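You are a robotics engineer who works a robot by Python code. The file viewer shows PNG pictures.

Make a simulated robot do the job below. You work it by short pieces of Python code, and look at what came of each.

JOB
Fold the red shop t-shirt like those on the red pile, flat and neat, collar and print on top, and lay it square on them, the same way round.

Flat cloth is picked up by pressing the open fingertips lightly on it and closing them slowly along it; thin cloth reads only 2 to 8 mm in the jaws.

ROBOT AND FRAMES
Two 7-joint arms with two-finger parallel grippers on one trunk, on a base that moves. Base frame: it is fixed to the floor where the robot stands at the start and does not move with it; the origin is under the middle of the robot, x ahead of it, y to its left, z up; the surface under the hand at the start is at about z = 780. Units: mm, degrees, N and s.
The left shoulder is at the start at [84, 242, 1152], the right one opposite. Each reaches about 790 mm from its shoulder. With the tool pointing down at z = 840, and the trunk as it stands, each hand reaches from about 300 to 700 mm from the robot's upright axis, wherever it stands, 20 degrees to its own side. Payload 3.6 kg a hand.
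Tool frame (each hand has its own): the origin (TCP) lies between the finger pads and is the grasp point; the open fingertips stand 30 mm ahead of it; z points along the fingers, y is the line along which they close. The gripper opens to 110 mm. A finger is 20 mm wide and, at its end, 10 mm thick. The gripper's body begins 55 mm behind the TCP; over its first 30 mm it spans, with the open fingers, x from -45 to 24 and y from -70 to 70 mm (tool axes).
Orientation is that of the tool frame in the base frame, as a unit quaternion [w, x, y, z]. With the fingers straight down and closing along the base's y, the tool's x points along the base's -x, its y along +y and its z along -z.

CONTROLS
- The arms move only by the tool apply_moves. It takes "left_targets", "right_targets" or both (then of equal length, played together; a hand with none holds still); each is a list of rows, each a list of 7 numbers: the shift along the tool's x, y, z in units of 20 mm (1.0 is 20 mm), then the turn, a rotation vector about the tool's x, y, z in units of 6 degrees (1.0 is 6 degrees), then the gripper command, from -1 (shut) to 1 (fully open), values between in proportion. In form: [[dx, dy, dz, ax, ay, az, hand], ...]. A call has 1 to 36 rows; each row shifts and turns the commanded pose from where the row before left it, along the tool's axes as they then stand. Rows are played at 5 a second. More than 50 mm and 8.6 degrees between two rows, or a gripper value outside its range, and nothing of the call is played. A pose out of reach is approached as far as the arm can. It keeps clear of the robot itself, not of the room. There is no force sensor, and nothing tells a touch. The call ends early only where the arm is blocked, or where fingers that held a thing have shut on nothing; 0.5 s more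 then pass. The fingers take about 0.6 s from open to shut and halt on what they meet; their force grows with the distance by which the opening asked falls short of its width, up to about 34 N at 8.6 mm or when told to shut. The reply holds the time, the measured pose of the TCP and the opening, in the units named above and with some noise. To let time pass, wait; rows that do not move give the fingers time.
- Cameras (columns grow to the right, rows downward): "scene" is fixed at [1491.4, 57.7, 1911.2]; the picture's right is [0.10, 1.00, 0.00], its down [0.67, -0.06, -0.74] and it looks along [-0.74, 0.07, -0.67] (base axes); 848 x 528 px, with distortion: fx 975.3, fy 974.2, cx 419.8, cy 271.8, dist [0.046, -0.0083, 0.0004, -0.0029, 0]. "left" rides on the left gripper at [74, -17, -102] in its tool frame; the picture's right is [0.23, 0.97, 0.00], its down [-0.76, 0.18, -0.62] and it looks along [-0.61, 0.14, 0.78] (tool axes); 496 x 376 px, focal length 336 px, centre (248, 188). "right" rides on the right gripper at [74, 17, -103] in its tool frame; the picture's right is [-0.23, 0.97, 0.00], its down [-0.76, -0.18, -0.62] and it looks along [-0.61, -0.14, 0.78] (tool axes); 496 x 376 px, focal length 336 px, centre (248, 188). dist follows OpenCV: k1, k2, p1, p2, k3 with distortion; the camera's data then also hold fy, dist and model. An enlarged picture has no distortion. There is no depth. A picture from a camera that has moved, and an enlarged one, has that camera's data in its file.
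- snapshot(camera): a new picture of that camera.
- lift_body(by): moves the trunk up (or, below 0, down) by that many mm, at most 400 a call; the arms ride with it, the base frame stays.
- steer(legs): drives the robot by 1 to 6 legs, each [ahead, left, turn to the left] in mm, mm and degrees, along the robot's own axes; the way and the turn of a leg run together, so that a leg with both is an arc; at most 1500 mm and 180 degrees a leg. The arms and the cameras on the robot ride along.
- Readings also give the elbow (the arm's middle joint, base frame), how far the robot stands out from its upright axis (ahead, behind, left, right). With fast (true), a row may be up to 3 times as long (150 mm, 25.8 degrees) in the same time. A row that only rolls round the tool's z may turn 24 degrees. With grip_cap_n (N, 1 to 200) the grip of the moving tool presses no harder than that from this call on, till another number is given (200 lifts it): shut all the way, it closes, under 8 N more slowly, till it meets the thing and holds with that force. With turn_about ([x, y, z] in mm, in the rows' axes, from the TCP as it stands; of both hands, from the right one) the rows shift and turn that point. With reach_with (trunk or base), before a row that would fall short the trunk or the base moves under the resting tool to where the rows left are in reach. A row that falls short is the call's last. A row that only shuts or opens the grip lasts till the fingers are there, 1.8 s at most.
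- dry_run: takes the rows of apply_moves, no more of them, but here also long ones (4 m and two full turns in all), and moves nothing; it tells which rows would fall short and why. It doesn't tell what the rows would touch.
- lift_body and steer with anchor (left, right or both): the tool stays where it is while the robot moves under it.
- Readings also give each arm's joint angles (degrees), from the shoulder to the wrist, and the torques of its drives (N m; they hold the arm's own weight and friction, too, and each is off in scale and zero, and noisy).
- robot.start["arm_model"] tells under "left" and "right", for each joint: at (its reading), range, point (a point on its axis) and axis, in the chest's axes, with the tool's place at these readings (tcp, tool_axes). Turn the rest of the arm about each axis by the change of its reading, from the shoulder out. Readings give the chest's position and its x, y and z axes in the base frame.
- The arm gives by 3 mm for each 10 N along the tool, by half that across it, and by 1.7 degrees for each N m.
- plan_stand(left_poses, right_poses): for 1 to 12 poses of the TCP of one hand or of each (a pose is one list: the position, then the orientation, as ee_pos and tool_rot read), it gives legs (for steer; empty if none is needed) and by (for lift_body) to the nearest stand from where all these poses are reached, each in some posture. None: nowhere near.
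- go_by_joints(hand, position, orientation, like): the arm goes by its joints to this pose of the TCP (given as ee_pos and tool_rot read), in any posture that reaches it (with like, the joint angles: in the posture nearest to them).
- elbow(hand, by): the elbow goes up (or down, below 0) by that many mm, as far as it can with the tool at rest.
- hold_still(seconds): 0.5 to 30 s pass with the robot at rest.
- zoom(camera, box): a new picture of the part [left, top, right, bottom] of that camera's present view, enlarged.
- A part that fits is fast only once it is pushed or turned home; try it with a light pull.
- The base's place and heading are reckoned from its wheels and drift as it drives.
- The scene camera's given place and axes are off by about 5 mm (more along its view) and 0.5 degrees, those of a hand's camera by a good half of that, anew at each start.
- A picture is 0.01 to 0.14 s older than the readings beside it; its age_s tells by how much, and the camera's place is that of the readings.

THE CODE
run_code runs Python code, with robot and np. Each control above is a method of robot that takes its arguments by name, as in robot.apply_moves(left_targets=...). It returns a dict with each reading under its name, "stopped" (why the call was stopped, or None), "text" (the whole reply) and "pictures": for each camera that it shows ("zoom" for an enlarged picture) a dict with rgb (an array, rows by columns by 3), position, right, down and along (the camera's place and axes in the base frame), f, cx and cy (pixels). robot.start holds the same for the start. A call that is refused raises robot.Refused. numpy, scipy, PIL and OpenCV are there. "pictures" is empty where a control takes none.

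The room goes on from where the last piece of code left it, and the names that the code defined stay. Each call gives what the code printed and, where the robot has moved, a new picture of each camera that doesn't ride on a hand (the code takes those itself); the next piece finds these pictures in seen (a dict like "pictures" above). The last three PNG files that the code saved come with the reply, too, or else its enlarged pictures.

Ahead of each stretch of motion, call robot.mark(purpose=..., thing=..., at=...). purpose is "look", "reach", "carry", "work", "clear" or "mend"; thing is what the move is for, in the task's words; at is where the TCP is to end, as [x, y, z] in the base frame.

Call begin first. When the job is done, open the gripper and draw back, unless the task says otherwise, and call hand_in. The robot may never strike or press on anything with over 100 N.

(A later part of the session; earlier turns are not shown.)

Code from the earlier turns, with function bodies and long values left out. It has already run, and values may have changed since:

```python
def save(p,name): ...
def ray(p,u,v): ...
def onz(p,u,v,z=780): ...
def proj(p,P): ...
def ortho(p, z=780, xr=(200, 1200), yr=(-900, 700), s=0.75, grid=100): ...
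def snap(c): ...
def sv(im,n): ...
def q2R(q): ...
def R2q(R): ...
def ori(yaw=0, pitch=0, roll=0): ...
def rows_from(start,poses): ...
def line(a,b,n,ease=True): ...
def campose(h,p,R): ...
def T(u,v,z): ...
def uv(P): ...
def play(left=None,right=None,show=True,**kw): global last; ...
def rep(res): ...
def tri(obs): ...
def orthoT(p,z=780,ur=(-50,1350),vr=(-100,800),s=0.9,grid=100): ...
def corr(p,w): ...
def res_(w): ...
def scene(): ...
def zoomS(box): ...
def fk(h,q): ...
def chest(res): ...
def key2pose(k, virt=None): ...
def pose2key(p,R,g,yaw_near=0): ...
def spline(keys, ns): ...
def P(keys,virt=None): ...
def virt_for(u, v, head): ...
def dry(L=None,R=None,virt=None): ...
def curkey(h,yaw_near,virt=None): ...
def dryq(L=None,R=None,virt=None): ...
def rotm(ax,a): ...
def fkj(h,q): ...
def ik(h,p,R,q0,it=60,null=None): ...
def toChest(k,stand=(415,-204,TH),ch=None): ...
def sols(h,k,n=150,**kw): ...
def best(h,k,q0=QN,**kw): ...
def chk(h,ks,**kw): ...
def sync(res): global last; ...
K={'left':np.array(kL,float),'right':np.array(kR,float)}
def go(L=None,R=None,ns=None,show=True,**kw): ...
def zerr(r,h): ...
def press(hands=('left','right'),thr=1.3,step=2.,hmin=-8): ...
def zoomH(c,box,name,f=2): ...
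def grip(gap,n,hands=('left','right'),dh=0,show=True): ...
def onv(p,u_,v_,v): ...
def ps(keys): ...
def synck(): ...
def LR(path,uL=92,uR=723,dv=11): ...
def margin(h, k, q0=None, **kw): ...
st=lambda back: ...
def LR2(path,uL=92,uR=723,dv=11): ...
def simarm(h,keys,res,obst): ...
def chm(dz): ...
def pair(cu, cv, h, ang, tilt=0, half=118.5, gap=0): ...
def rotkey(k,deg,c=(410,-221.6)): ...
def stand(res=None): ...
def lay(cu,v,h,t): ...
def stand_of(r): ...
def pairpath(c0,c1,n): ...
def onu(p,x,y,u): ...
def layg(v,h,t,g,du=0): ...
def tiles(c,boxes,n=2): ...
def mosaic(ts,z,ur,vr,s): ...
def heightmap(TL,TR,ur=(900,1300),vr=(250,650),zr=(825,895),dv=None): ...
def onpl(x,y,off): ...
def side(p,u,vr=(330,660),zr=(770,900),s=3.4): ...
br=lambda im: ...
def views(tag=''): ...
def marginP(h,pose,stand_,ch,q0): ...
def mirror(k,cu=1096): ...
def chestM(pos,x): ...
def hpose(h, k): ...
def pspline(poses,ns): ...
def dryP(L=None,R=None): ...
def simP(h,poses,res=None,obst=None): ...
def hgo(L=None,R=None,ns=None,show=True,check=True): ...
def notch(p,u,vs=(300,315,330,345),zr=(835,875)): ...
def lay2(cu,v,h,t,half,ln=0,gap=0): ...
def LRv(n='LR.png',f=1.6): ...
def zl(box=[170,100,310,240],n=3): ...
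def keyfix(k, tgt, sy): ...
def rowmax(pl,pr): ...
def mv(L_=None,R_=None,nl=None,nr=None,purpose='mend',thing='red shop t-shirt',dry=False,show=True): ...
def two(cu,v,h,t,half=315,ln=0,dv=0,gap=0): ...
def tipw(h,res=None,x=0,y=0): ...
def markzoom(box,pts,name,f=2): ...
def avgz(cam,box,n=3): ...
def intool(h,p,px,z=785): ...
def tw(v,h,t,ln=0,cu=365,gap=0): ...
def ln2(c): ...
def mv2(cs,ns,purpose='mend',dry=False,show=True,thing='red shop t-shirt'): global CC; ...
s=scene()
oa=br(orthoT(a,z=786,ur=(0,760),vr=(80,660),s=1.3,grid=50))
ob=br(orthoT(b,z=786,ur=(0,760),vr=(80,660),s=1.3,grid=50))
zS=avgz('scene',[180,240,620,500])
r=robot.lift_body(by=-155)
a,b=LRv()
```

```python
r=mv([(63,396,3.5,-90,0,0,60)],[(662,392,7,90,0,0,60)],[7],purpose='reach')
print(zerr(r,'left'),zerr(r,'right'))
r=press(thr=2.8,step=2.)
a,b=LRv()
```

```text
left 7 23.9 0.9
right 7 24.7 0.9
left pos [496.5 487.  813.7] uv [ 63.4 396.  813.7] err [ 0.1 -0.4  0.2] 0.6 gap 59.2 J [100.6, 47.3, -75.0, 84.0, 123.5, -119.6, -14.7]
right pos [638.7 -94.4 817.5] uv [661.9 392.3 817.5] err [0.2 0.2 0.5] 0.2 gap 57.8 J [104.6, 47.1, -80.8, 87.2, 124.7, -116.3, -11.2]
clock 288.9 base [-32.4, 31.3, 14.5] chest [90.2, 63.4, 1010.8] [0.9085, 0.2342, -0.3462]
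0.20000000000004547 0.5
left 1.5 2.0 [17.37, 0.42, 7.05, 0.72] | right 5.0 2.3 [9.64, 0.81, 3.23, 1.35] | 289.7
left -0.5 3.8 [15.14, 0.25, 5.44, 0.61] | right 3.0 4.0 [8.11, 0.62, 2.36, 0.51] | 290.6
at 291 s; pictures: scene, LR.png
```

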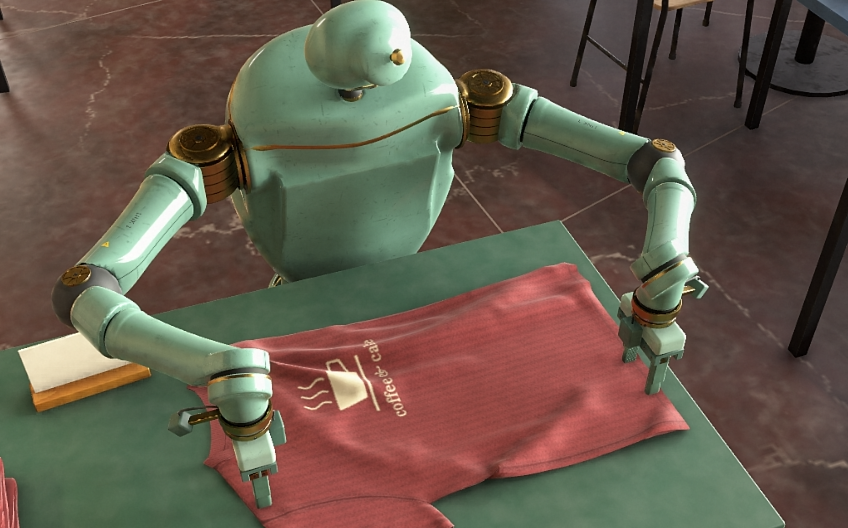

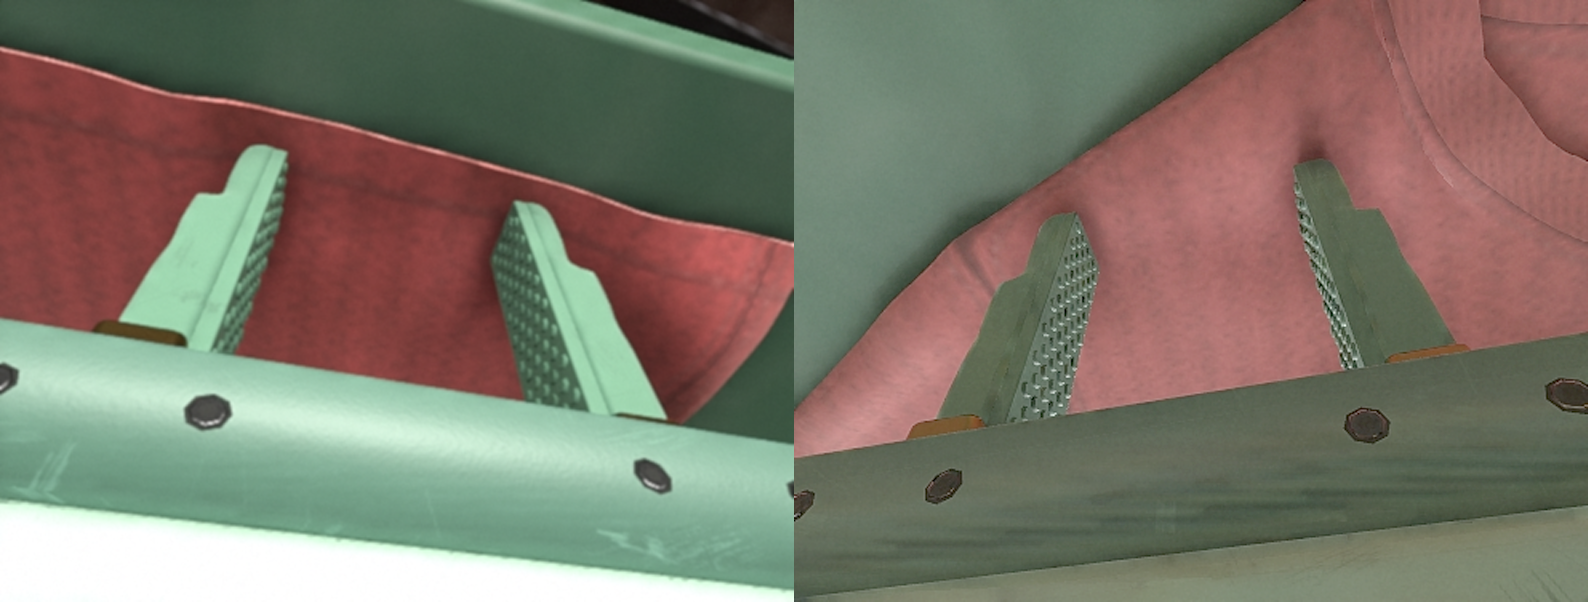

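```python
robot.mark(purpose='work',thing='red shop t-shirt',at=key2pose((63,376,0,-90,0,0,0))[0].round().tolist())
aa={}
for h in ('left','right'):
    k0=K[h].copy();k1=k0.copy();k1[6]=0;k1[1]-=20
    aa[h]=P([k0+(k1-k0)*(i+1)/11 for i in range(11)]+[k1]);K[h]=k1
r=play(**aa)
a,b=LRv()
CC=np.array([362.5,374,-1,np.degrees(np.arctan2(-4,599)),0,0,299.5,0]); print(ln2(CC),K)
```

```text
left pos [478.5 482.4 813.2] uv [ 63.5 377.4 813.2] err [ 1.5 -0.1  3.7] 0.6 gap 5.9 J [100.1, 50.5, -75.3, 90.1, 123.5, -118.9, -12.0]
right pos [620.2 -99.  817. ] uv [661.9 373.2 817. ] err [1.1 0.4 4. ] 0.6 gap 5.9 J [104.3, 50.1, -80.9, 92.9, 124.9, -115.5, -8.6]
clock 293.0 base [-32.4, 31.4, 14.5] chest [89.9, 63.4, 1010.8] [0.9086, 0.2343, -0.3458]
(array([ 63.00667757, 375.99995541,  -1.        , -90.38260386,
         0.        ,  -0.        ,   0.        ]), array([661.99332243, 372.00004459,   3.5       ,  89.61739614,
         0.        ,   0.        ,   0.        ])) {'left': array([ 63. , 376. ,  -0.5, -90. ,   0. ,   0. ,   0. ]), 'right': array([662., 372.,   3.,  90.,   0.,   0.,   0.])}
at 293 s; pictures: scene, LR.png
```

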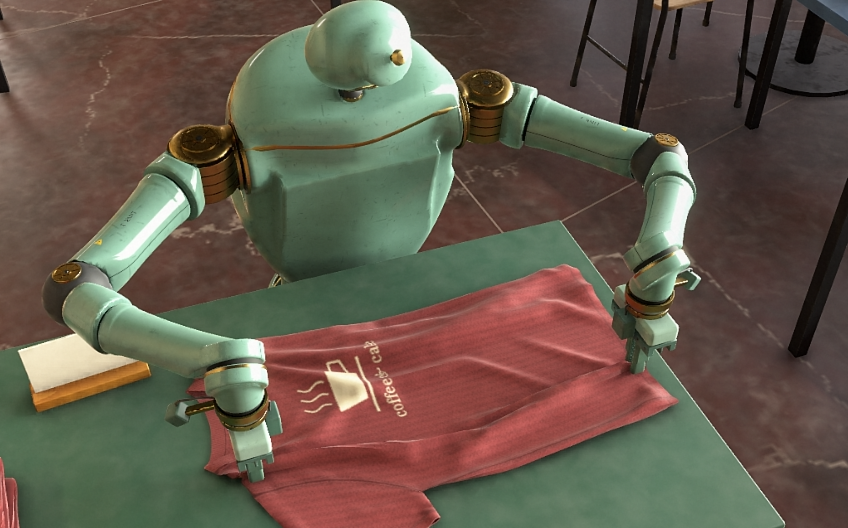

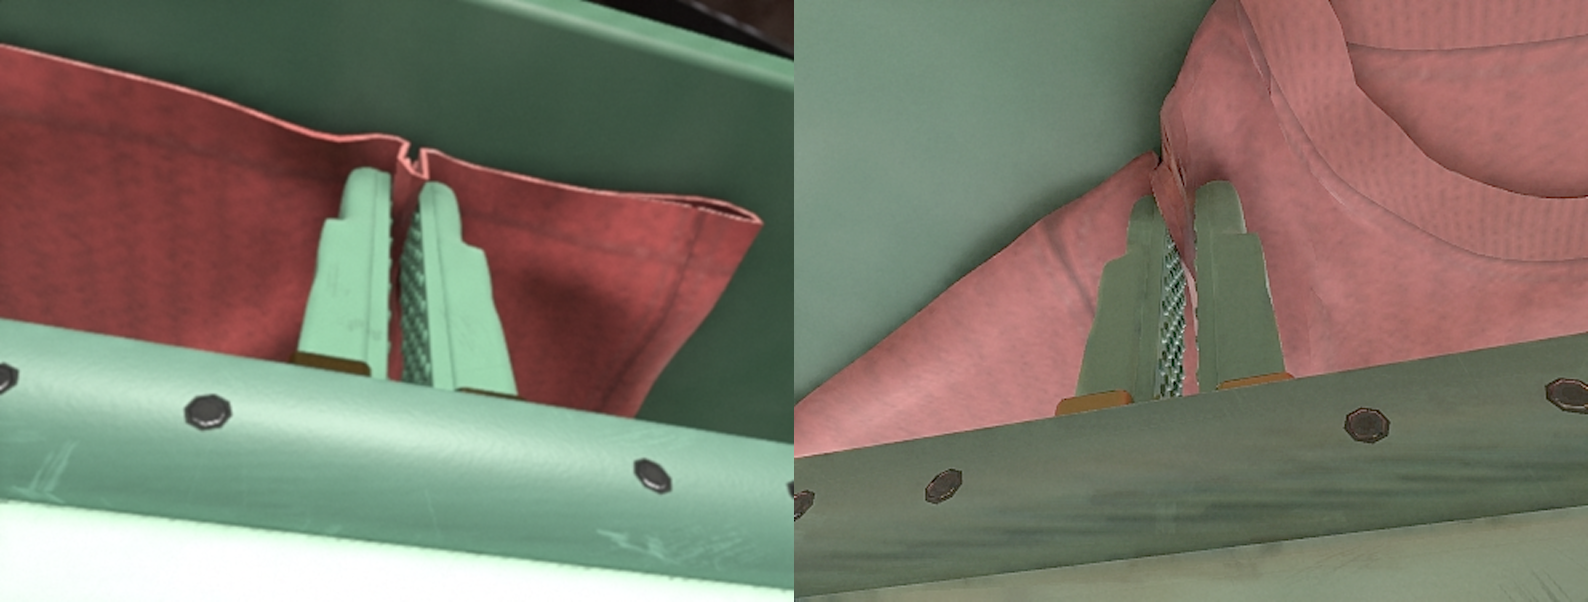

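```python
r=play(left=P([K['left']]*2),right=P([K['right']]*2))
HF=302.5; an=-0.3
r=mv2([(362.5,364,22,an,1,0,HF,0),(362.5,322,76,an,5,0,HF,0),(362.5,264,144,an,15.3,3.6,HF,0),(362.5,200,208,an,27.2,8.4,HF,0),(362.5,138,250,an,34,12,HF,0)],[2,3,3,3,4],purpose='work')
if r:
    s=scene(); sv(orthoT(s,z=785,ur=(-50,800),vr=(50,450),s=1.6,grid=50),'O.png')
    zS=avgz('scene',[170,130,660,435]); sv(zS['rgb'].astype('uint8'),'A.png')
```

```text
left pos [478.5 482.4 813.2] uv [ 63.5 377.4 813.2] err [ 1.5 -0.1  3.7] 0.6 gap 5.9 J [100.1, 50.5, -75.3, 90.1, 123.5, -118.9, -12.0]
right pos [620.2 -99.  817. ] uv [661.9 373.2 817. ] err [1.1 0.4 4. ] 0.6 gap 5.9 J [104.3, 50.1, -80.9, 92.9, 124.9, -115.5, -8.6]
clock 293.6 base [-32.4, 31.4, 14.5] chest [89.9, 63.4, 1010.8] [0.9086, 0.2342, -0.3458]
left 15 41.3 5.8
right 15 41.3 5.8
left pos [ 230.4  431.6 1054.6] uv [  52.3  124.4 1054.6] err [0.8 1.7 0.3] 0.3 gap 3.6 J [131.5, 93.6, -49.5, 140.2, 161.5, -120.1, 2.1]
right pos [ 377.2 -169.6 1057.7] uv [ 671.1  120.3 1057.7] err [ 0.3  0.2 -1.1] 0.4 gap 5.8 J [142.1, 88.2, -56.2, 142.8, 164.0, -121.8, 13.2]
clock 297.0 base [-32.4, 31.3, 14.5] chest [90.5, 63.6, 1010.5] [0.9083, 0.2342, -0.3466]
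at 297 s; pictures: scene, O.png, A.png
```

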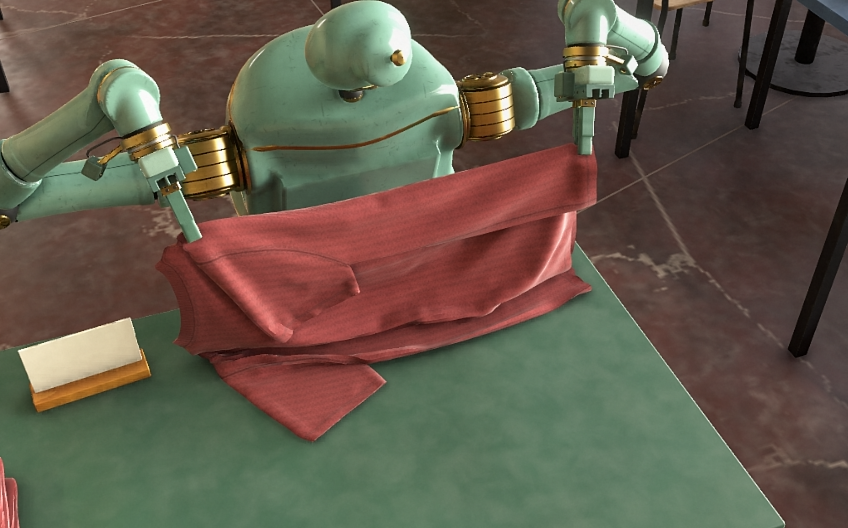

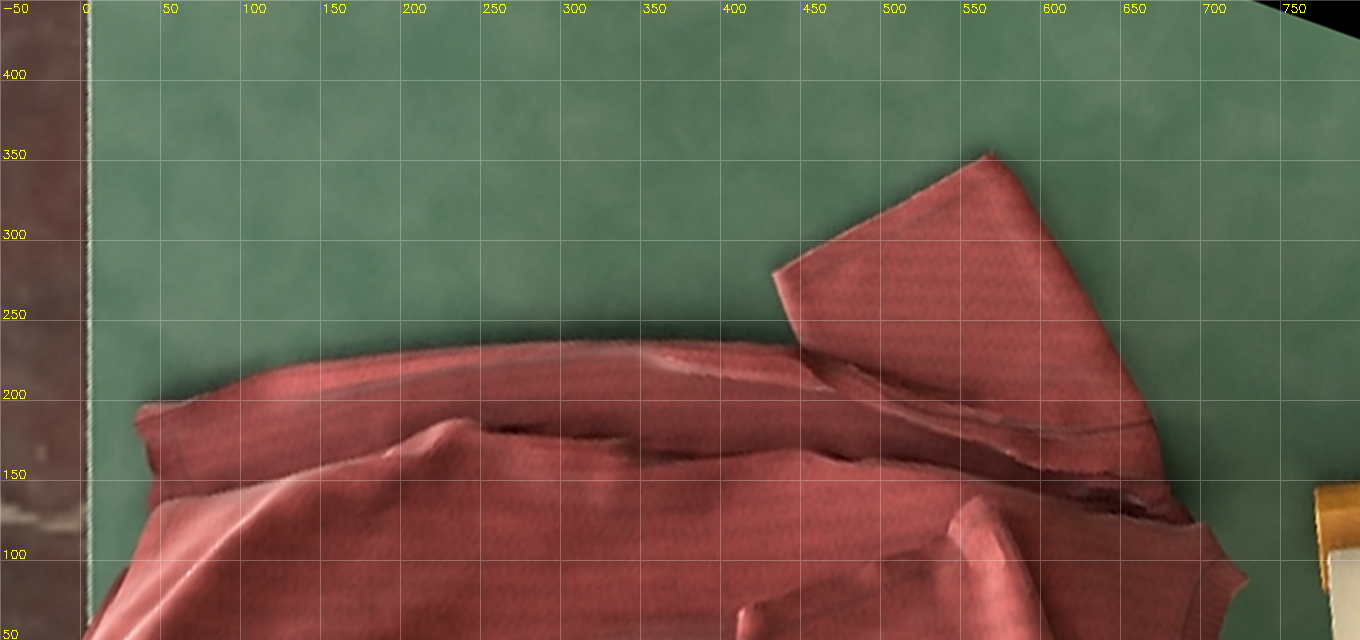

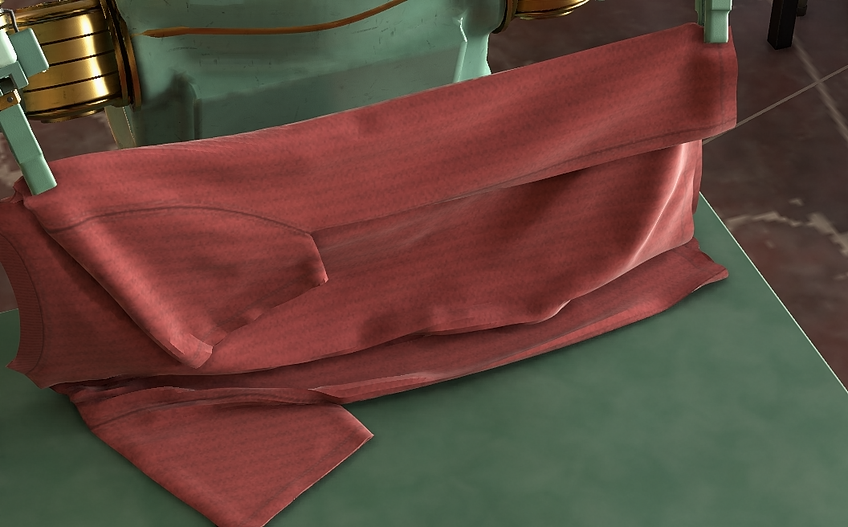

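```python
dn2=[(150,233,30,10),(186,222,24,7),(218,192,16,4),(290,104,-3,0),(347,42,-19,0),(380,9,-27,0)]
r=mv2([(362.5,v_,h_,an,t_,l_,HF,0) for v_,h_,t_,l_ in dn2],[2,2,2,5,4,3],purpose='work')
if r:
    s=scene(); sv(orthoT(s,z=786,ur=(-50,800),vr=(50,500),s=1.6,grid=50),'O.png')
    a,b=LRv()
```

```text
left 18 29.0 5.2
right 18 29.0 5.2
left pos [495.2 490.  815.3] uv [ 60.2 395.5 815.3] err [ 0.3 -0.1 -0.4] 0.4 gap 3.6 J [109.6, 30.5, -93.2, 49.2, 160.5, -147.8, -10.8]
right pos [639.5 -97.9 819.5] uv [665.5 392.2 819.5] err [ 0.3 -0.4 -0.7] 0.5 gap 5.6 J [111.2, 31.2, -95.6, 54.0, 162.0, -144.1, -7.8]
clock 302.4 base [-32.4, 31.3, 14.5] chest [90.7, 63.7, 1010.6] [0.9083, 0.2342, -0.3467]
at 303 s; pictures: scene, O.png, LR.png
```

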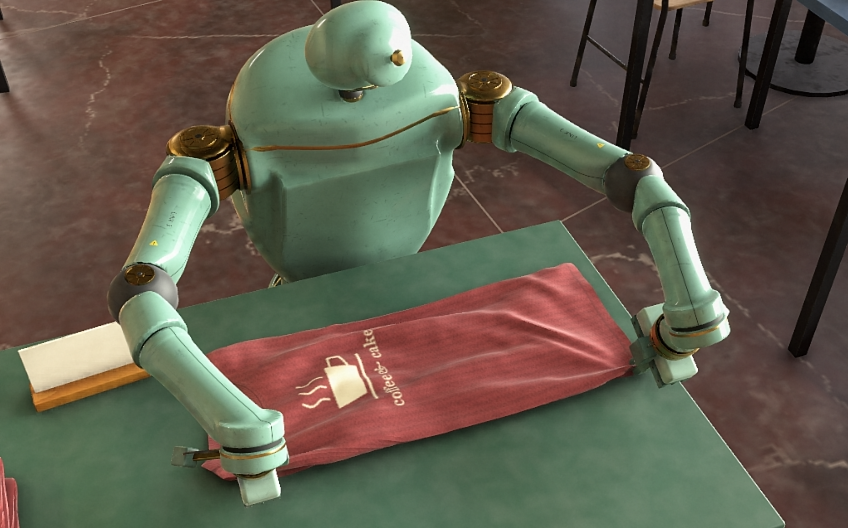

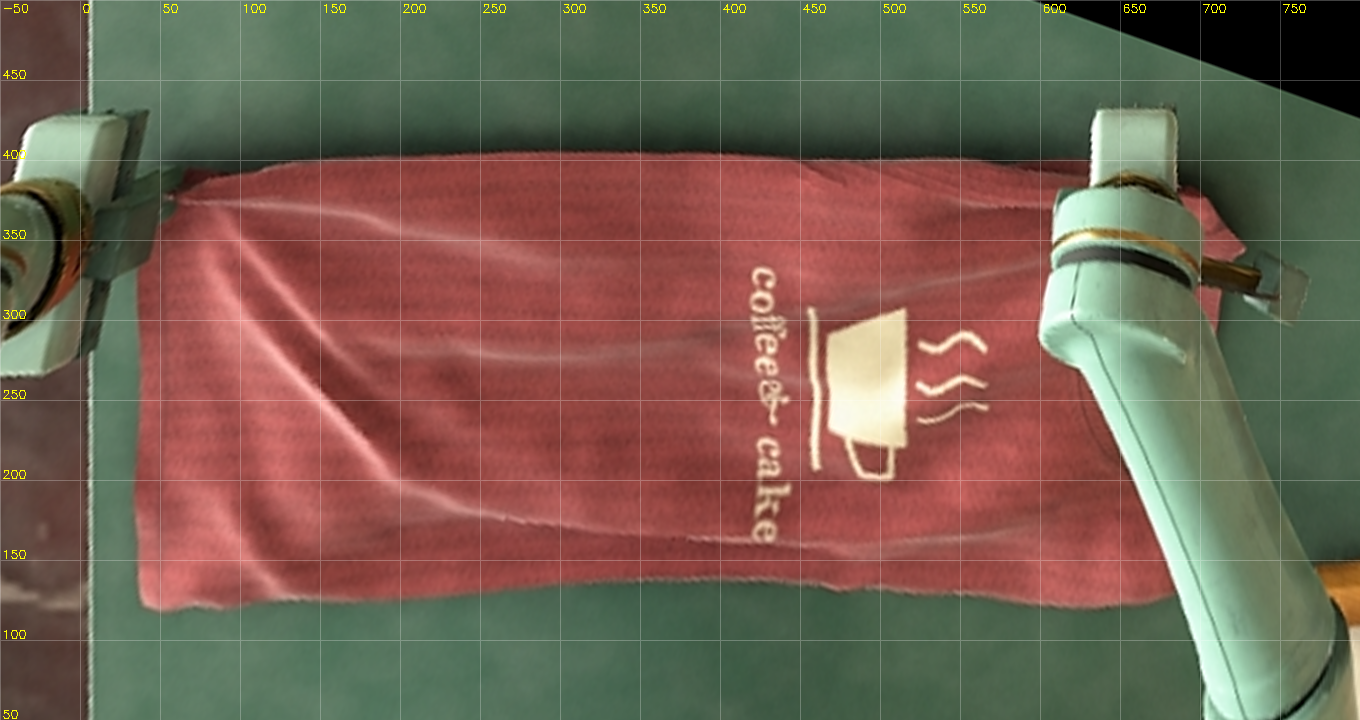

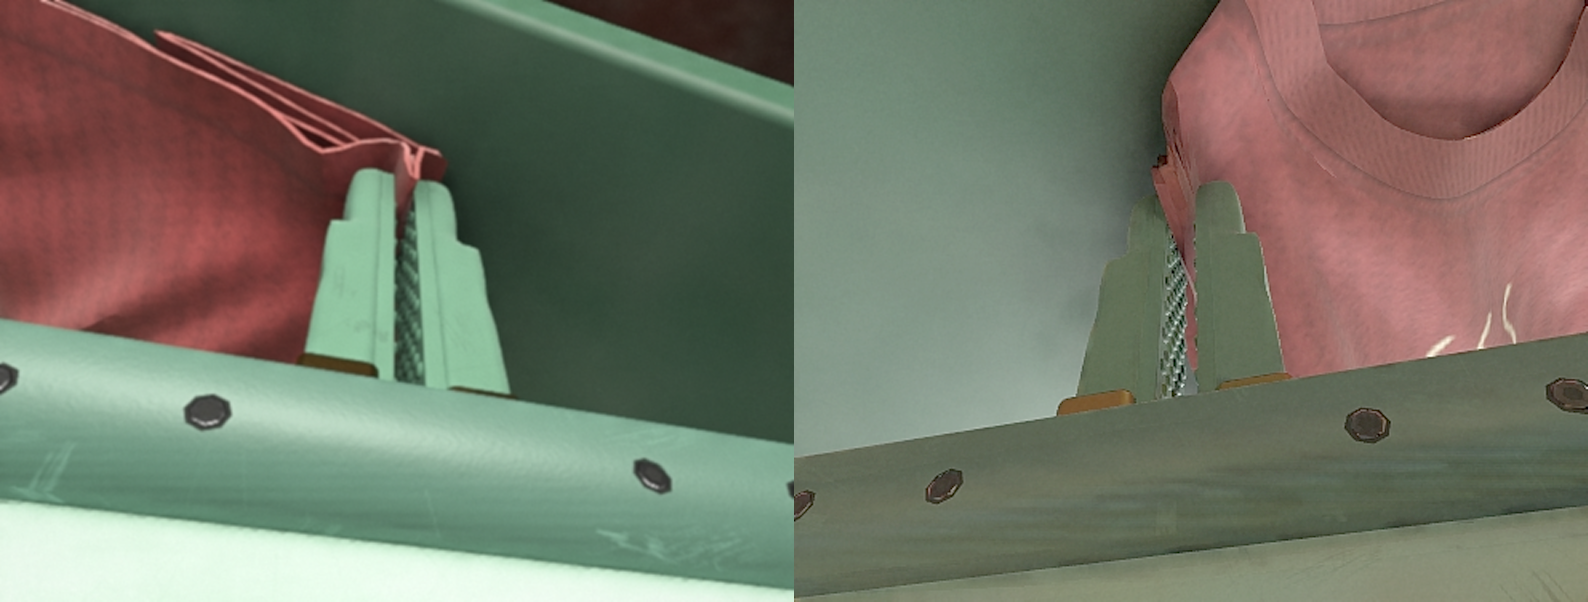

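```python
r=mv2([(362.5,394,9,an,-27,0,HF+0.5,0)],[4],purpose='work')
if r:
    s=scene(); sv(orthoT(s,z=786,ur=(-50,800),vr=(50,500),s=1.6,grid=50),'O.png')
```

```text
left 4 5.0 0.0
right 4 5.0 0.0
left pos [509.1 492.9 815.1] uv [ 60.7 409.6 815.1] err [ 0.7 -1.1 -0.6] 0.4 gap 3.6 J [109.3, 25.8, -92.7, 39.7, 160.1, -150.0, -14.0]
right pos [653.4 -95.2 819.5] uv [666.3 406.3 819.5] err [ 0.5 -0.7 -0.7] 0.4 gap 5.6 J [110.8, 27.3, -95.5, 45.8, 162.2, -146.3, -10.4]
clock 303.9 base [-32.4, 31.4, 14.5] chest [90.7, 63.6, 1010.6] [0.9083, 0.2342, -0.3466]
at 304 s; pictures: scene, O.png
```

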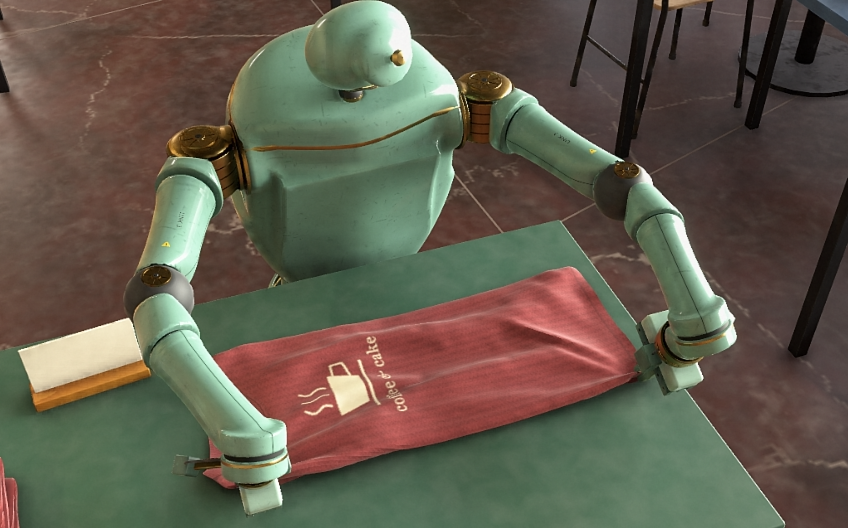

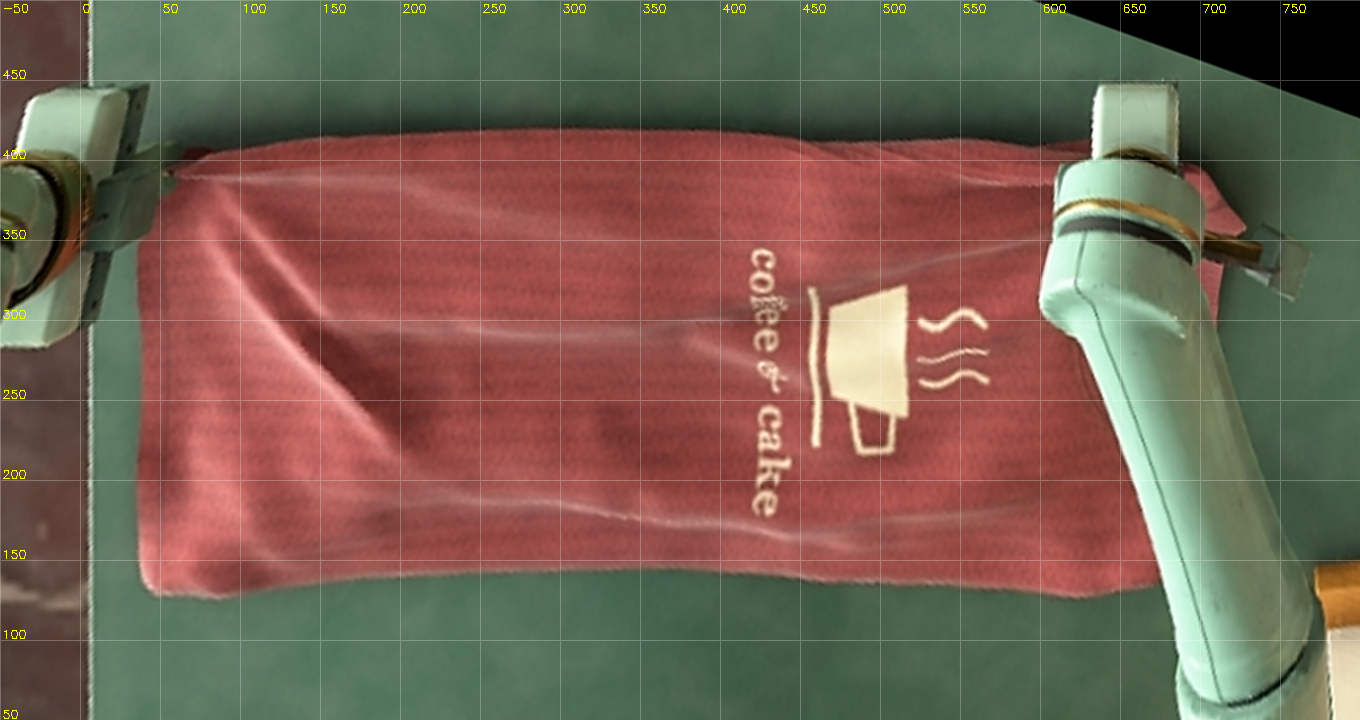

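```python
robot.mark(purpose='clear',thing='red shop t-shirt',at=key2pose((60,380,130,-90,0,0,60))[0].round().tolist())
cs=[(362.5,394,9+2*i,an,-27,0,302,8*i) for i in (1,2,3)]+[(362.5,396,17,an,-27,0,302,24)]
kk=[ln2(c) for c in cs]; r=play(left=P([k[0] for k in kk]),right=P([k[1] for k in kk]),show=False); CC=np.array(cs[-1],float)
r=mv2([(362.5,409,50,an,-20,0,302,30),(362.5,400,85,0,-10,0,300,44),(362.5,340,135,0,0,0,290,60)],[3,2,5],purpose='clear')
s=scene(); sv(orthoT(s,z=788,ur=(-50,800),vr=(50,500),s=1.6,grid=50),'O.png')
a,b=LRv()
```

```text
left 10 29.6 7.4
right 10 28.6 7.4
left pos [445.6 464.7 944.7] uv [ 72.6 341.2 944.7] err [ 1.2  0.2 -0.3] 0.5 gap 59.2 J [123.5, 52.6, -84.6, 95.1, 148.5, -132.8, 2.2]
right pos [585.9 -98.4 949.1] uv [652.9 340.1 949.1] err [ 0.2 -0.4 -0.4] 0.2 gap 58.9 J [123.6, 50.9, -83.8, 96.6, 149.5, -133.1, 7.2]
clock 307.3 base [-32.4, 31.3, 14.5] chest [90.5, 63.5, 1010.9] [0.9085, 0.2342, -0.3462]
at 307 s; pictures: scene, O.png, LR.png
```

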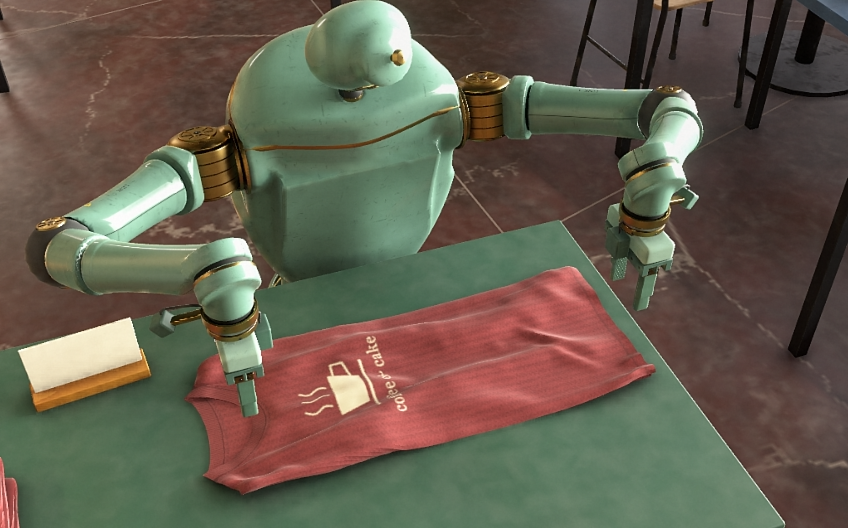

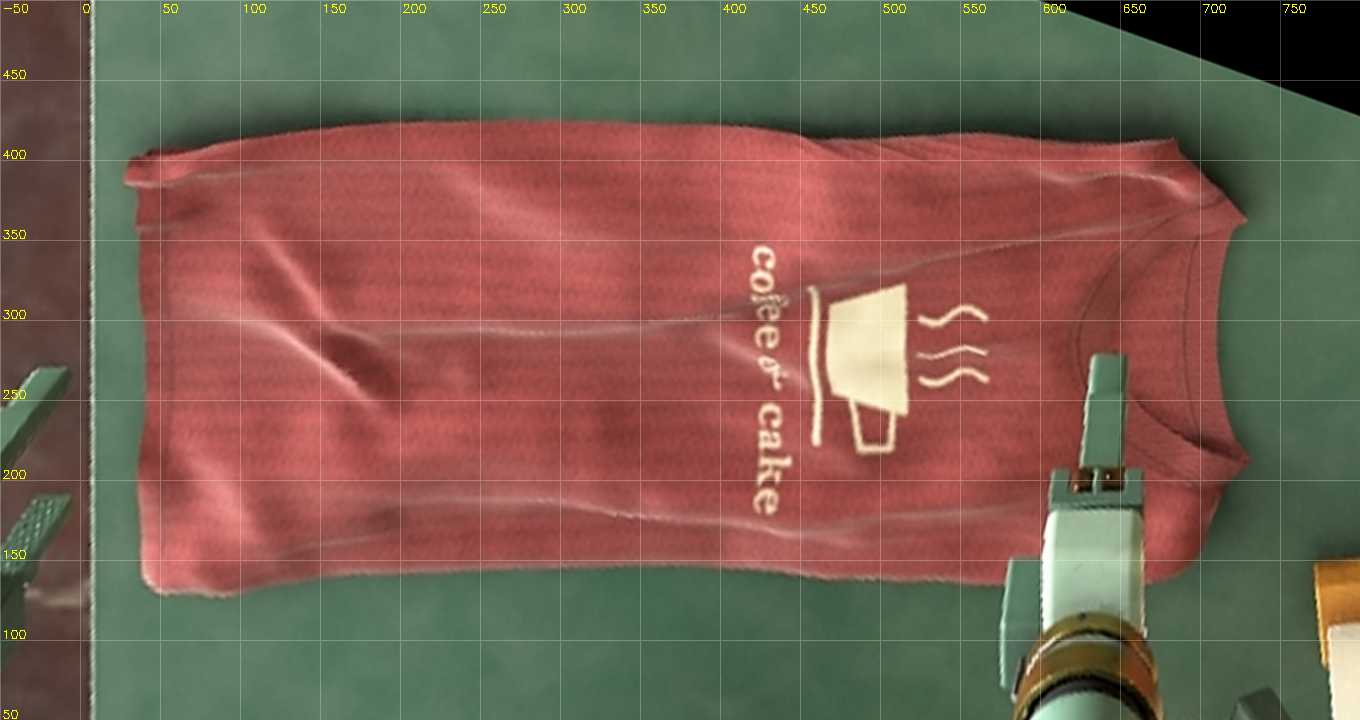

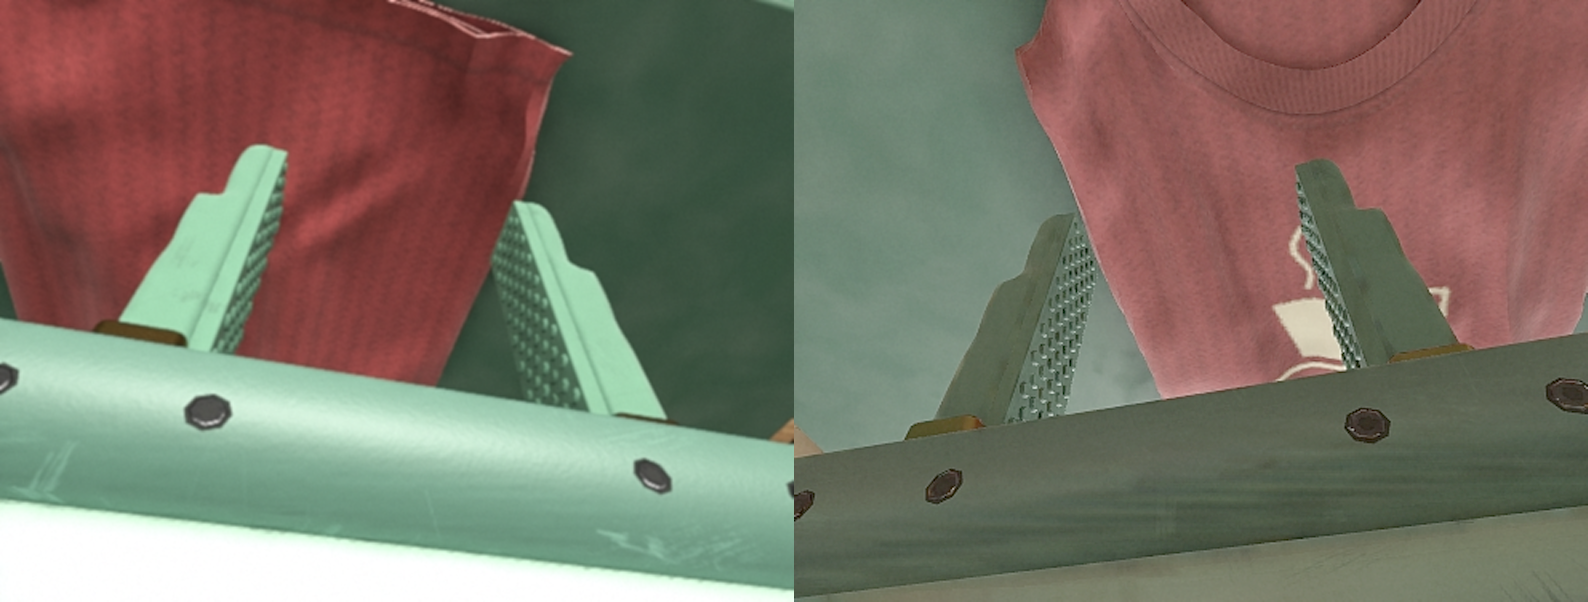

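```python
st=stand(); print(st)
for turn in (0,-10,-18):
    vt=virt_for(st[0],st[1],st[2]+turn)
    L_=[(200,350,125,-130,0,0,64),(356,353,95,-180,0,0,64),(356,353,0,-180,0,0,64),(356,353,170,-180,0,0,0)]
    R_=[(520,270,130,50,0,0,64),(356,217,99,0,0,0,64),(356,217,4,0,0,0,64),(356,217,174,0,0,0,0)]
    print(turn,dryq(L_,R_,vt))
    for k_l,k_r in list(zip(L_,R_))[1:]:
        print('   ',margin('left',k_l,stand=(st[0],st[1],st[2]+turn),ch=chm(-144))[:2],margin('right',k_r,stand=(st[0],st[1],st[2]+turn),ch=chm(-144))[:2])
```

```text
(np.float64(376.5013743051816), np.float64(-227.9902742362259), 14.5)
0 every row is in reach
    (26, array([ 116.,   10.,  -81.,   79.,  138., -125.,  -67.])) (22, array([ 128.,   11.,  -91.,  106.,  142., -106.,  128.]))
    (34, array([ 103.,   11.,  -80.,   81.,  122., -120.,  -70.])) (34, array([ 115.,   11.,  -95.,  108.,  125., -102.,  130.]))
    (14, array([ 127.,    8.,  -83.,   72.,  150., -130.,  -67.])) (9, array([ 136.,   10.,  -86.,   99.,  155., -115.,  129.]))
-10 every row is in reach
    (24, array([ 118.,   28.,  -84.,   93.,  140., -123.,  -61.])) (20, array([ 126.,   -3.,  -88.,   93.,  141., -110.,  122.]))
    (40, array([ 102.,   29.,  -80.,   96.,  124., -119.,  -64.])) (20, array([ 113.,   -3.,  -93.,   96.,  126., -105.,  123.]))
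    (12, array([ 130.,   26.,  -88.,   87.,  152., -127.,  -62.])) (11, array([ 134.,   -4.,  -83.,   86.,  153., -119.,  124.]))
-18 every row is in reach
    (22, array([ 119.,   43.,  -85.,  103.,  142., -123.,  -58.])) (8, array([ 125.,  -15.,  -86.,   82.,  141., -113.,  117.]))
    (38, array([ 102.,   43.,  -80.,  106.,  125., -118.,  -61.])) (8, array([ 111.,  -15.,  -91.,   85.,  126., -108.,  116.]))
    (10, array([ 134.,   40.,  -92.,   97.,  154., -126.,  -59.])) (7, array([ 133.,  -16.,  -80.,   75.,  152., -122.,  118.]))
at 307 s; pictures: scene
```

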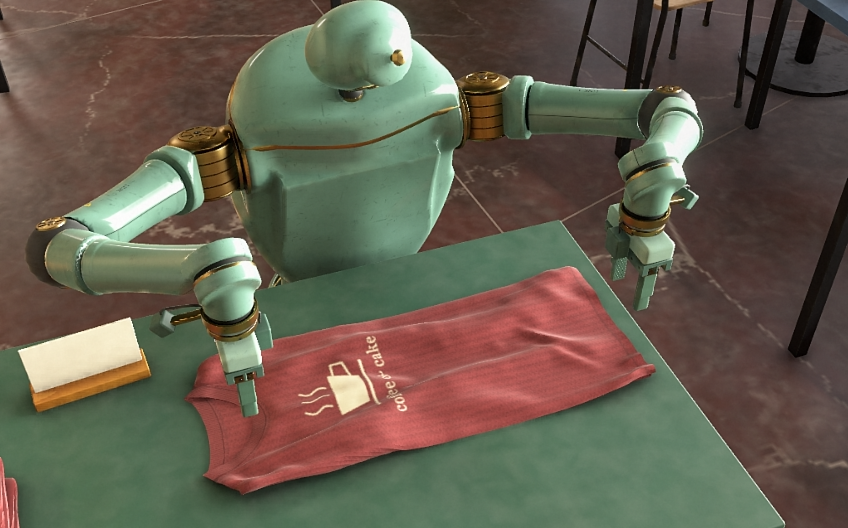

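```python
for half in (60,52,45):
    L_=[(200,350,125,-130,0,0,64),(356,285+half,95,-180,0,0,64),(356,285+half,0,-180,0,0,64),(356,285+half,150,-180,0,0,0)]
    R_=[(520,270,130,50,0,0,64),(356,285-half,99,0,0,0,64),(356,285-half,4,0,0,0,64),(356,285-half,154,0,0,0,0)]
    print(half,dryq(L_,R_))
mv([(210,352,120,-135,0,0,64),(356,353,80,-180,0,0,64)],[(510,262,124,45,0,0,64),(356,217,84,0,0,0,64)],[7,7],dry=True)
```

```text
60 every row is in reach
52 every row is in reach
45 every row is in reach
left 14 28.0 8.2
right 14 30.4 8.2
every row is in reach
at 307 s; pictures: scene
```

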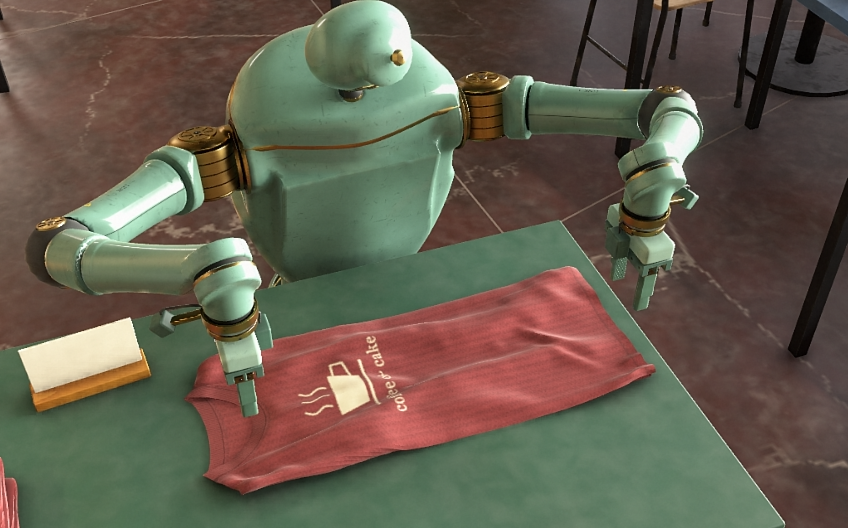

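```python
r=mv([(210,352,125,-135,0,0,64),(356,353,95,-180,0,0,64)],[(510,262,129,45,0,0,64),(356,217,99,0,0,0,64)],[7,7],purpose='reach')
a,b=LRv()
sv(np.hstack([br(orthoT(a,z=790,ur=(230,480),vr=(110,460),s=2.4,grid=50)),br(orthoT(b,z=790,ur=(230,480),vr=(110,460),s=2.4,grid=50))]),'B.png')
print(uv(a['position']),uv(b['position']))
```

```text
left 14 27.5 8.2
right 14 30.0 8.2
left pos [525.5 192.8 904.5] uv [355.8 352.4 904.5] err [-0.6  0.1 -0.5] 0.2 gap 62.3 J [109.4, 9.1, -71.7, 79.7, 138.4, -138.0, -58.2]
right pos [395.3 160.1 909.4] uv [355.8 218.2 909.4] err [1.1 0.5 0.4] 0.3 gap 64.8 J [142.0, 9.1, -104.3, 106.0, 144.9, -88.7, 115.5]
clock 310.6 base [-32.4, 31.3, 14.5] chest [90.4, 63.6, 1011.0] [0.9085, 0.2341, -0.346]
[ 339.66007519  425.78164982 1007.4       ] [ 339.05575101  144.24679444 1011.8       ]
at 311 s; pictures: scene, LR.png, B.png
```

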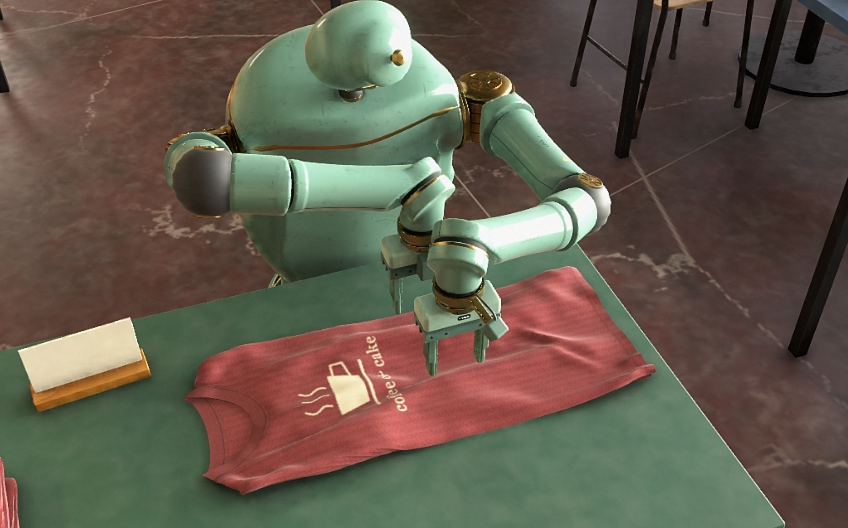

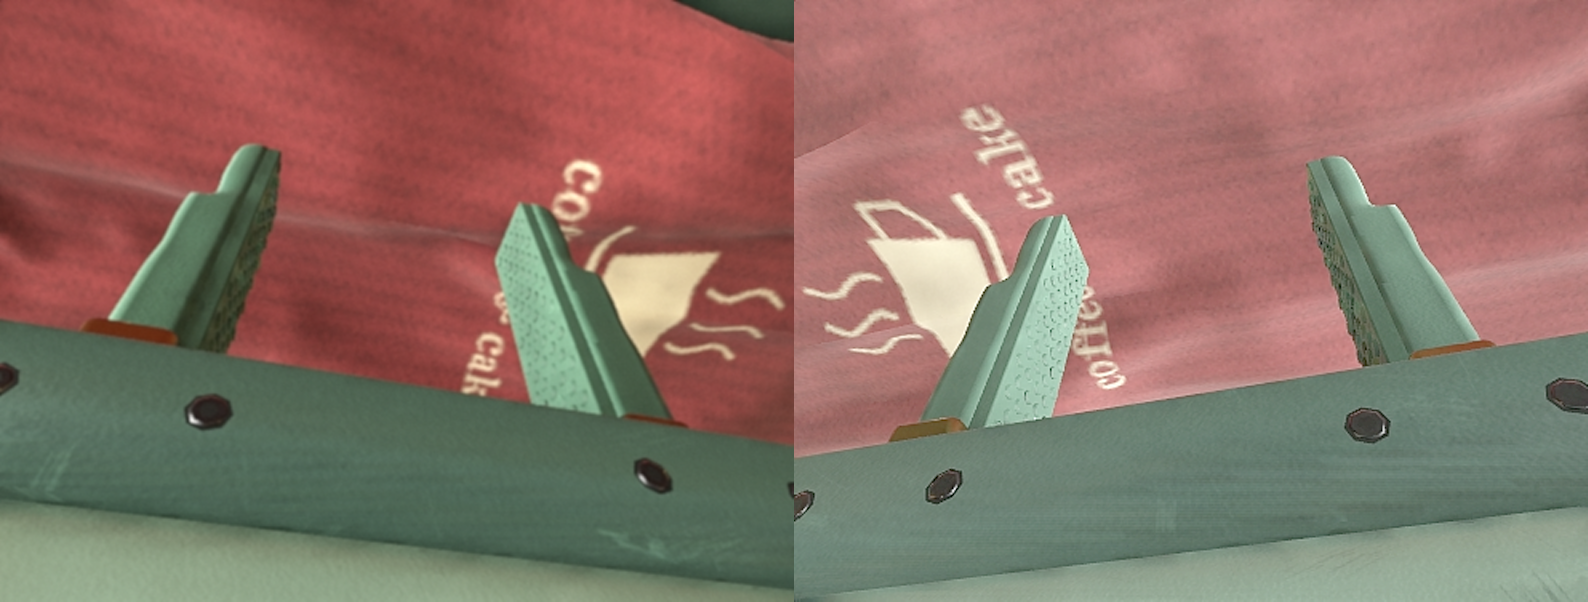

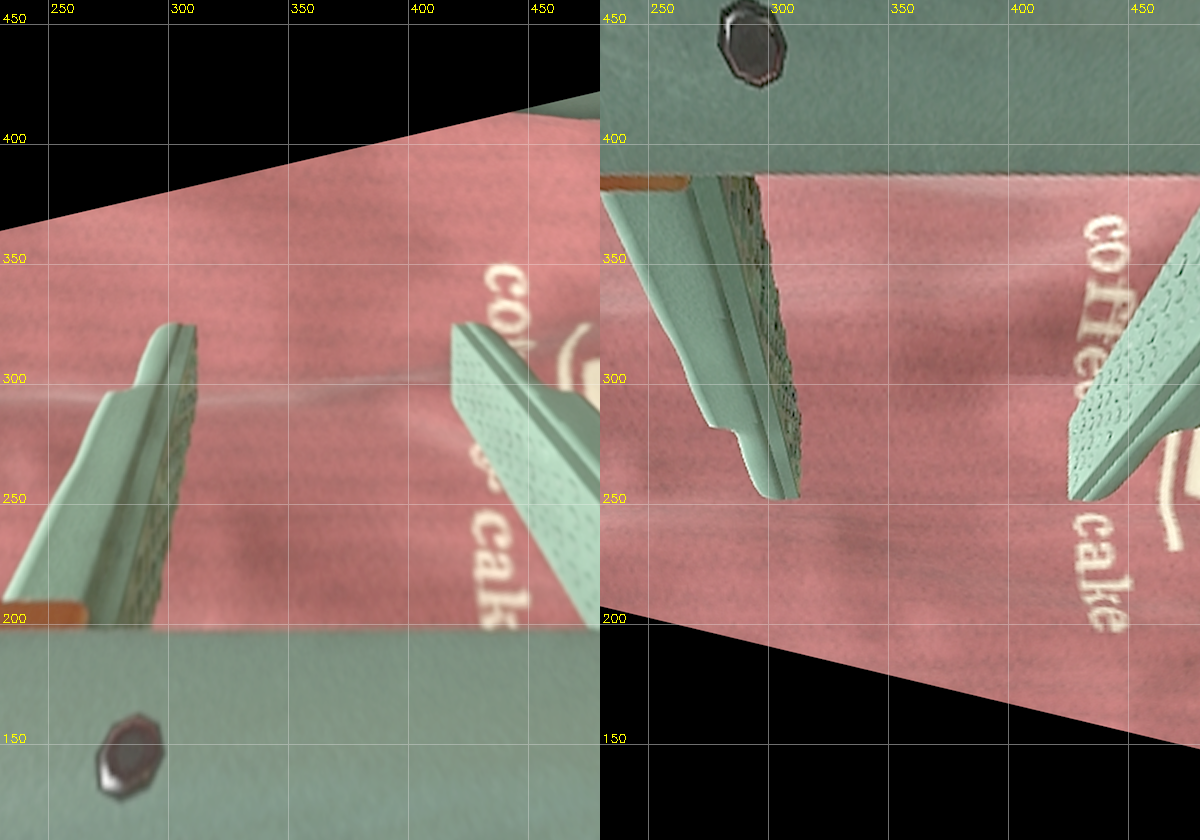

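```python
r=mv([(362,350,7,-180,0,0,64)],[(362,216,10,0,0,0,64)],[7],purpose='reach')
print(zerr(r,'left'),zerr(r,'right'))
r=press(thr=2.8,step=2.)
a,b=LRv()
```

```text
left 7 18.9 0.0
right 7 19.1 0.0
left pos [523.7 185.7 817.2] uv [362.2 349.  817.2] err [-0.9 -0.5  0.2] 0.1 gap 62.3 J [96.9, 8.9, -70.7, 82.5, 122.9, -132.4, -62.5]
right pos [395.8 154.1 820.7] uv [361.7 217.2 820.7] err [1.1 0.6 0.7] 0.4 gap 61.9 J [132.6, 8.2, -110.5, 110.0, 129.3, -79.5, 117.5]
clock 312.4 base [-32.4, 31.4, 14.5] chest [90.3, 63.4, 1011.2] [0.9086, 0.2343, -0.3459]
0.20000000000004547 0.7000000000000455
left 5.0 1.6 [19.93, -0.8, 7.08, 1.7] | right 8.0 1.8 [9.55, 1.62, 3.01, -1.22] | 313.3
left 3.0 3.2 [18.19, -0.66, 5.83, 1.78] | right 6.0 3.2 [8.44, 1.24, 2.33, -1.33] | 314.1
at 314 s; pictures: scene, LR.png
```

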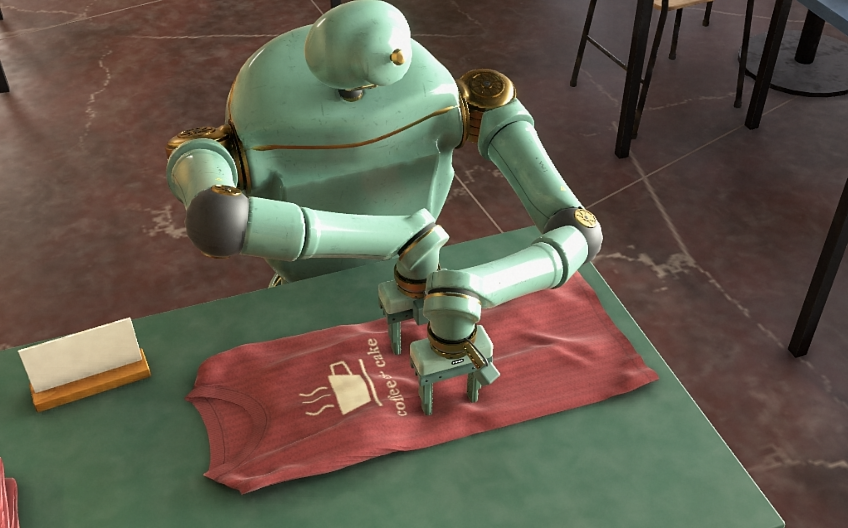

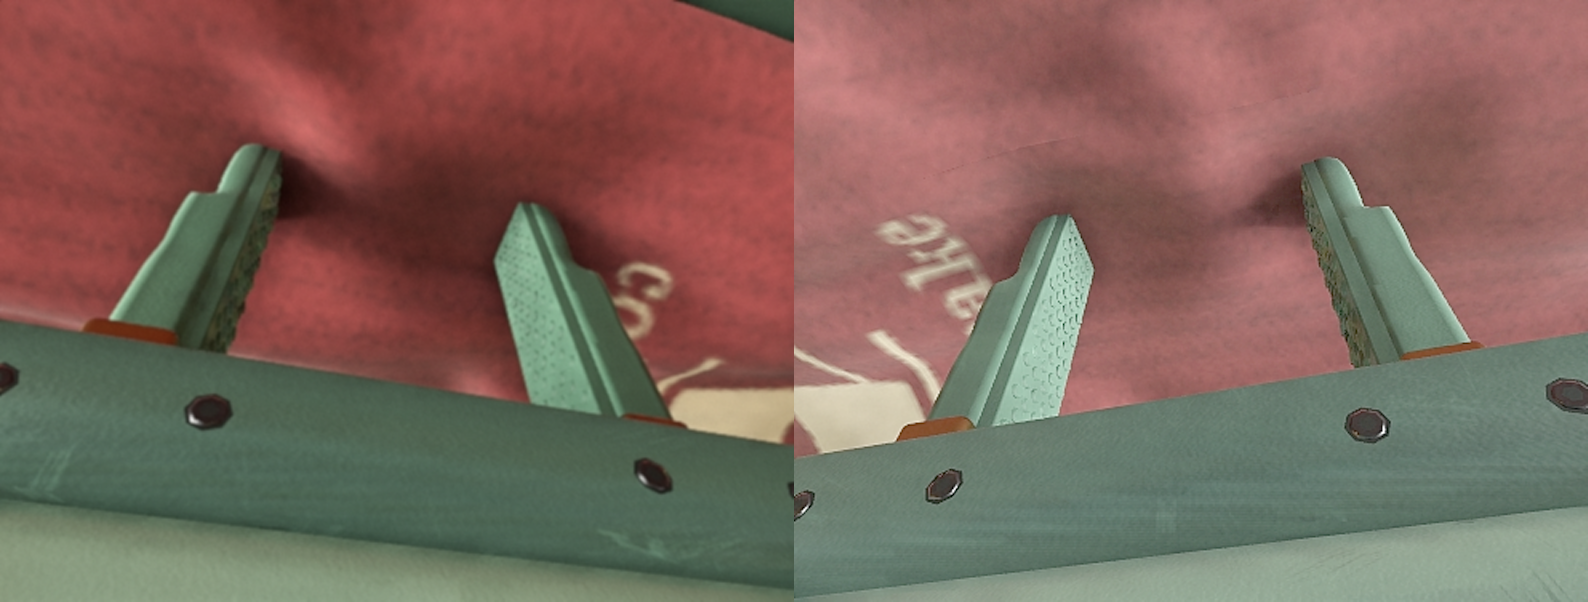

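```python
robot.mark(purpose='work',thing='red shop t-shirt',at=key2pose(K['left'])[0].round().tolist())
r=grip(0,13,dh=-1)
a,b=LRv()
zS=avgz('scene',[300,280,560,442]); sv(zS['rgb'].astype('uint8'),'A.png')
```

```text
left pos [523.5 185.3 816.2] uv [362.6 348.7 816.2] err [-1.1 -0.9  4.2] 0.6 gap 8.3 J [96.5, 9.0, -70.5, 82.7, 122.2, -132.2, -63.2]
right pos [395.6 152.9 819.1] uv [362.8 216.7 819.1] err [ 0.9 -0.6  4.1] 0.5 gap 8.8 J [132.5, 8.4, -110.7, 110.4, 128.3, -79.0, 117.7]
clock 324.3 base [-32.4, 31.3, 14.5] chest [89.7, 63.1, 1011.2] [0.9089, 0.2343, -0.345]
at 324 s; pictures: scene, LR.png, A.png
```

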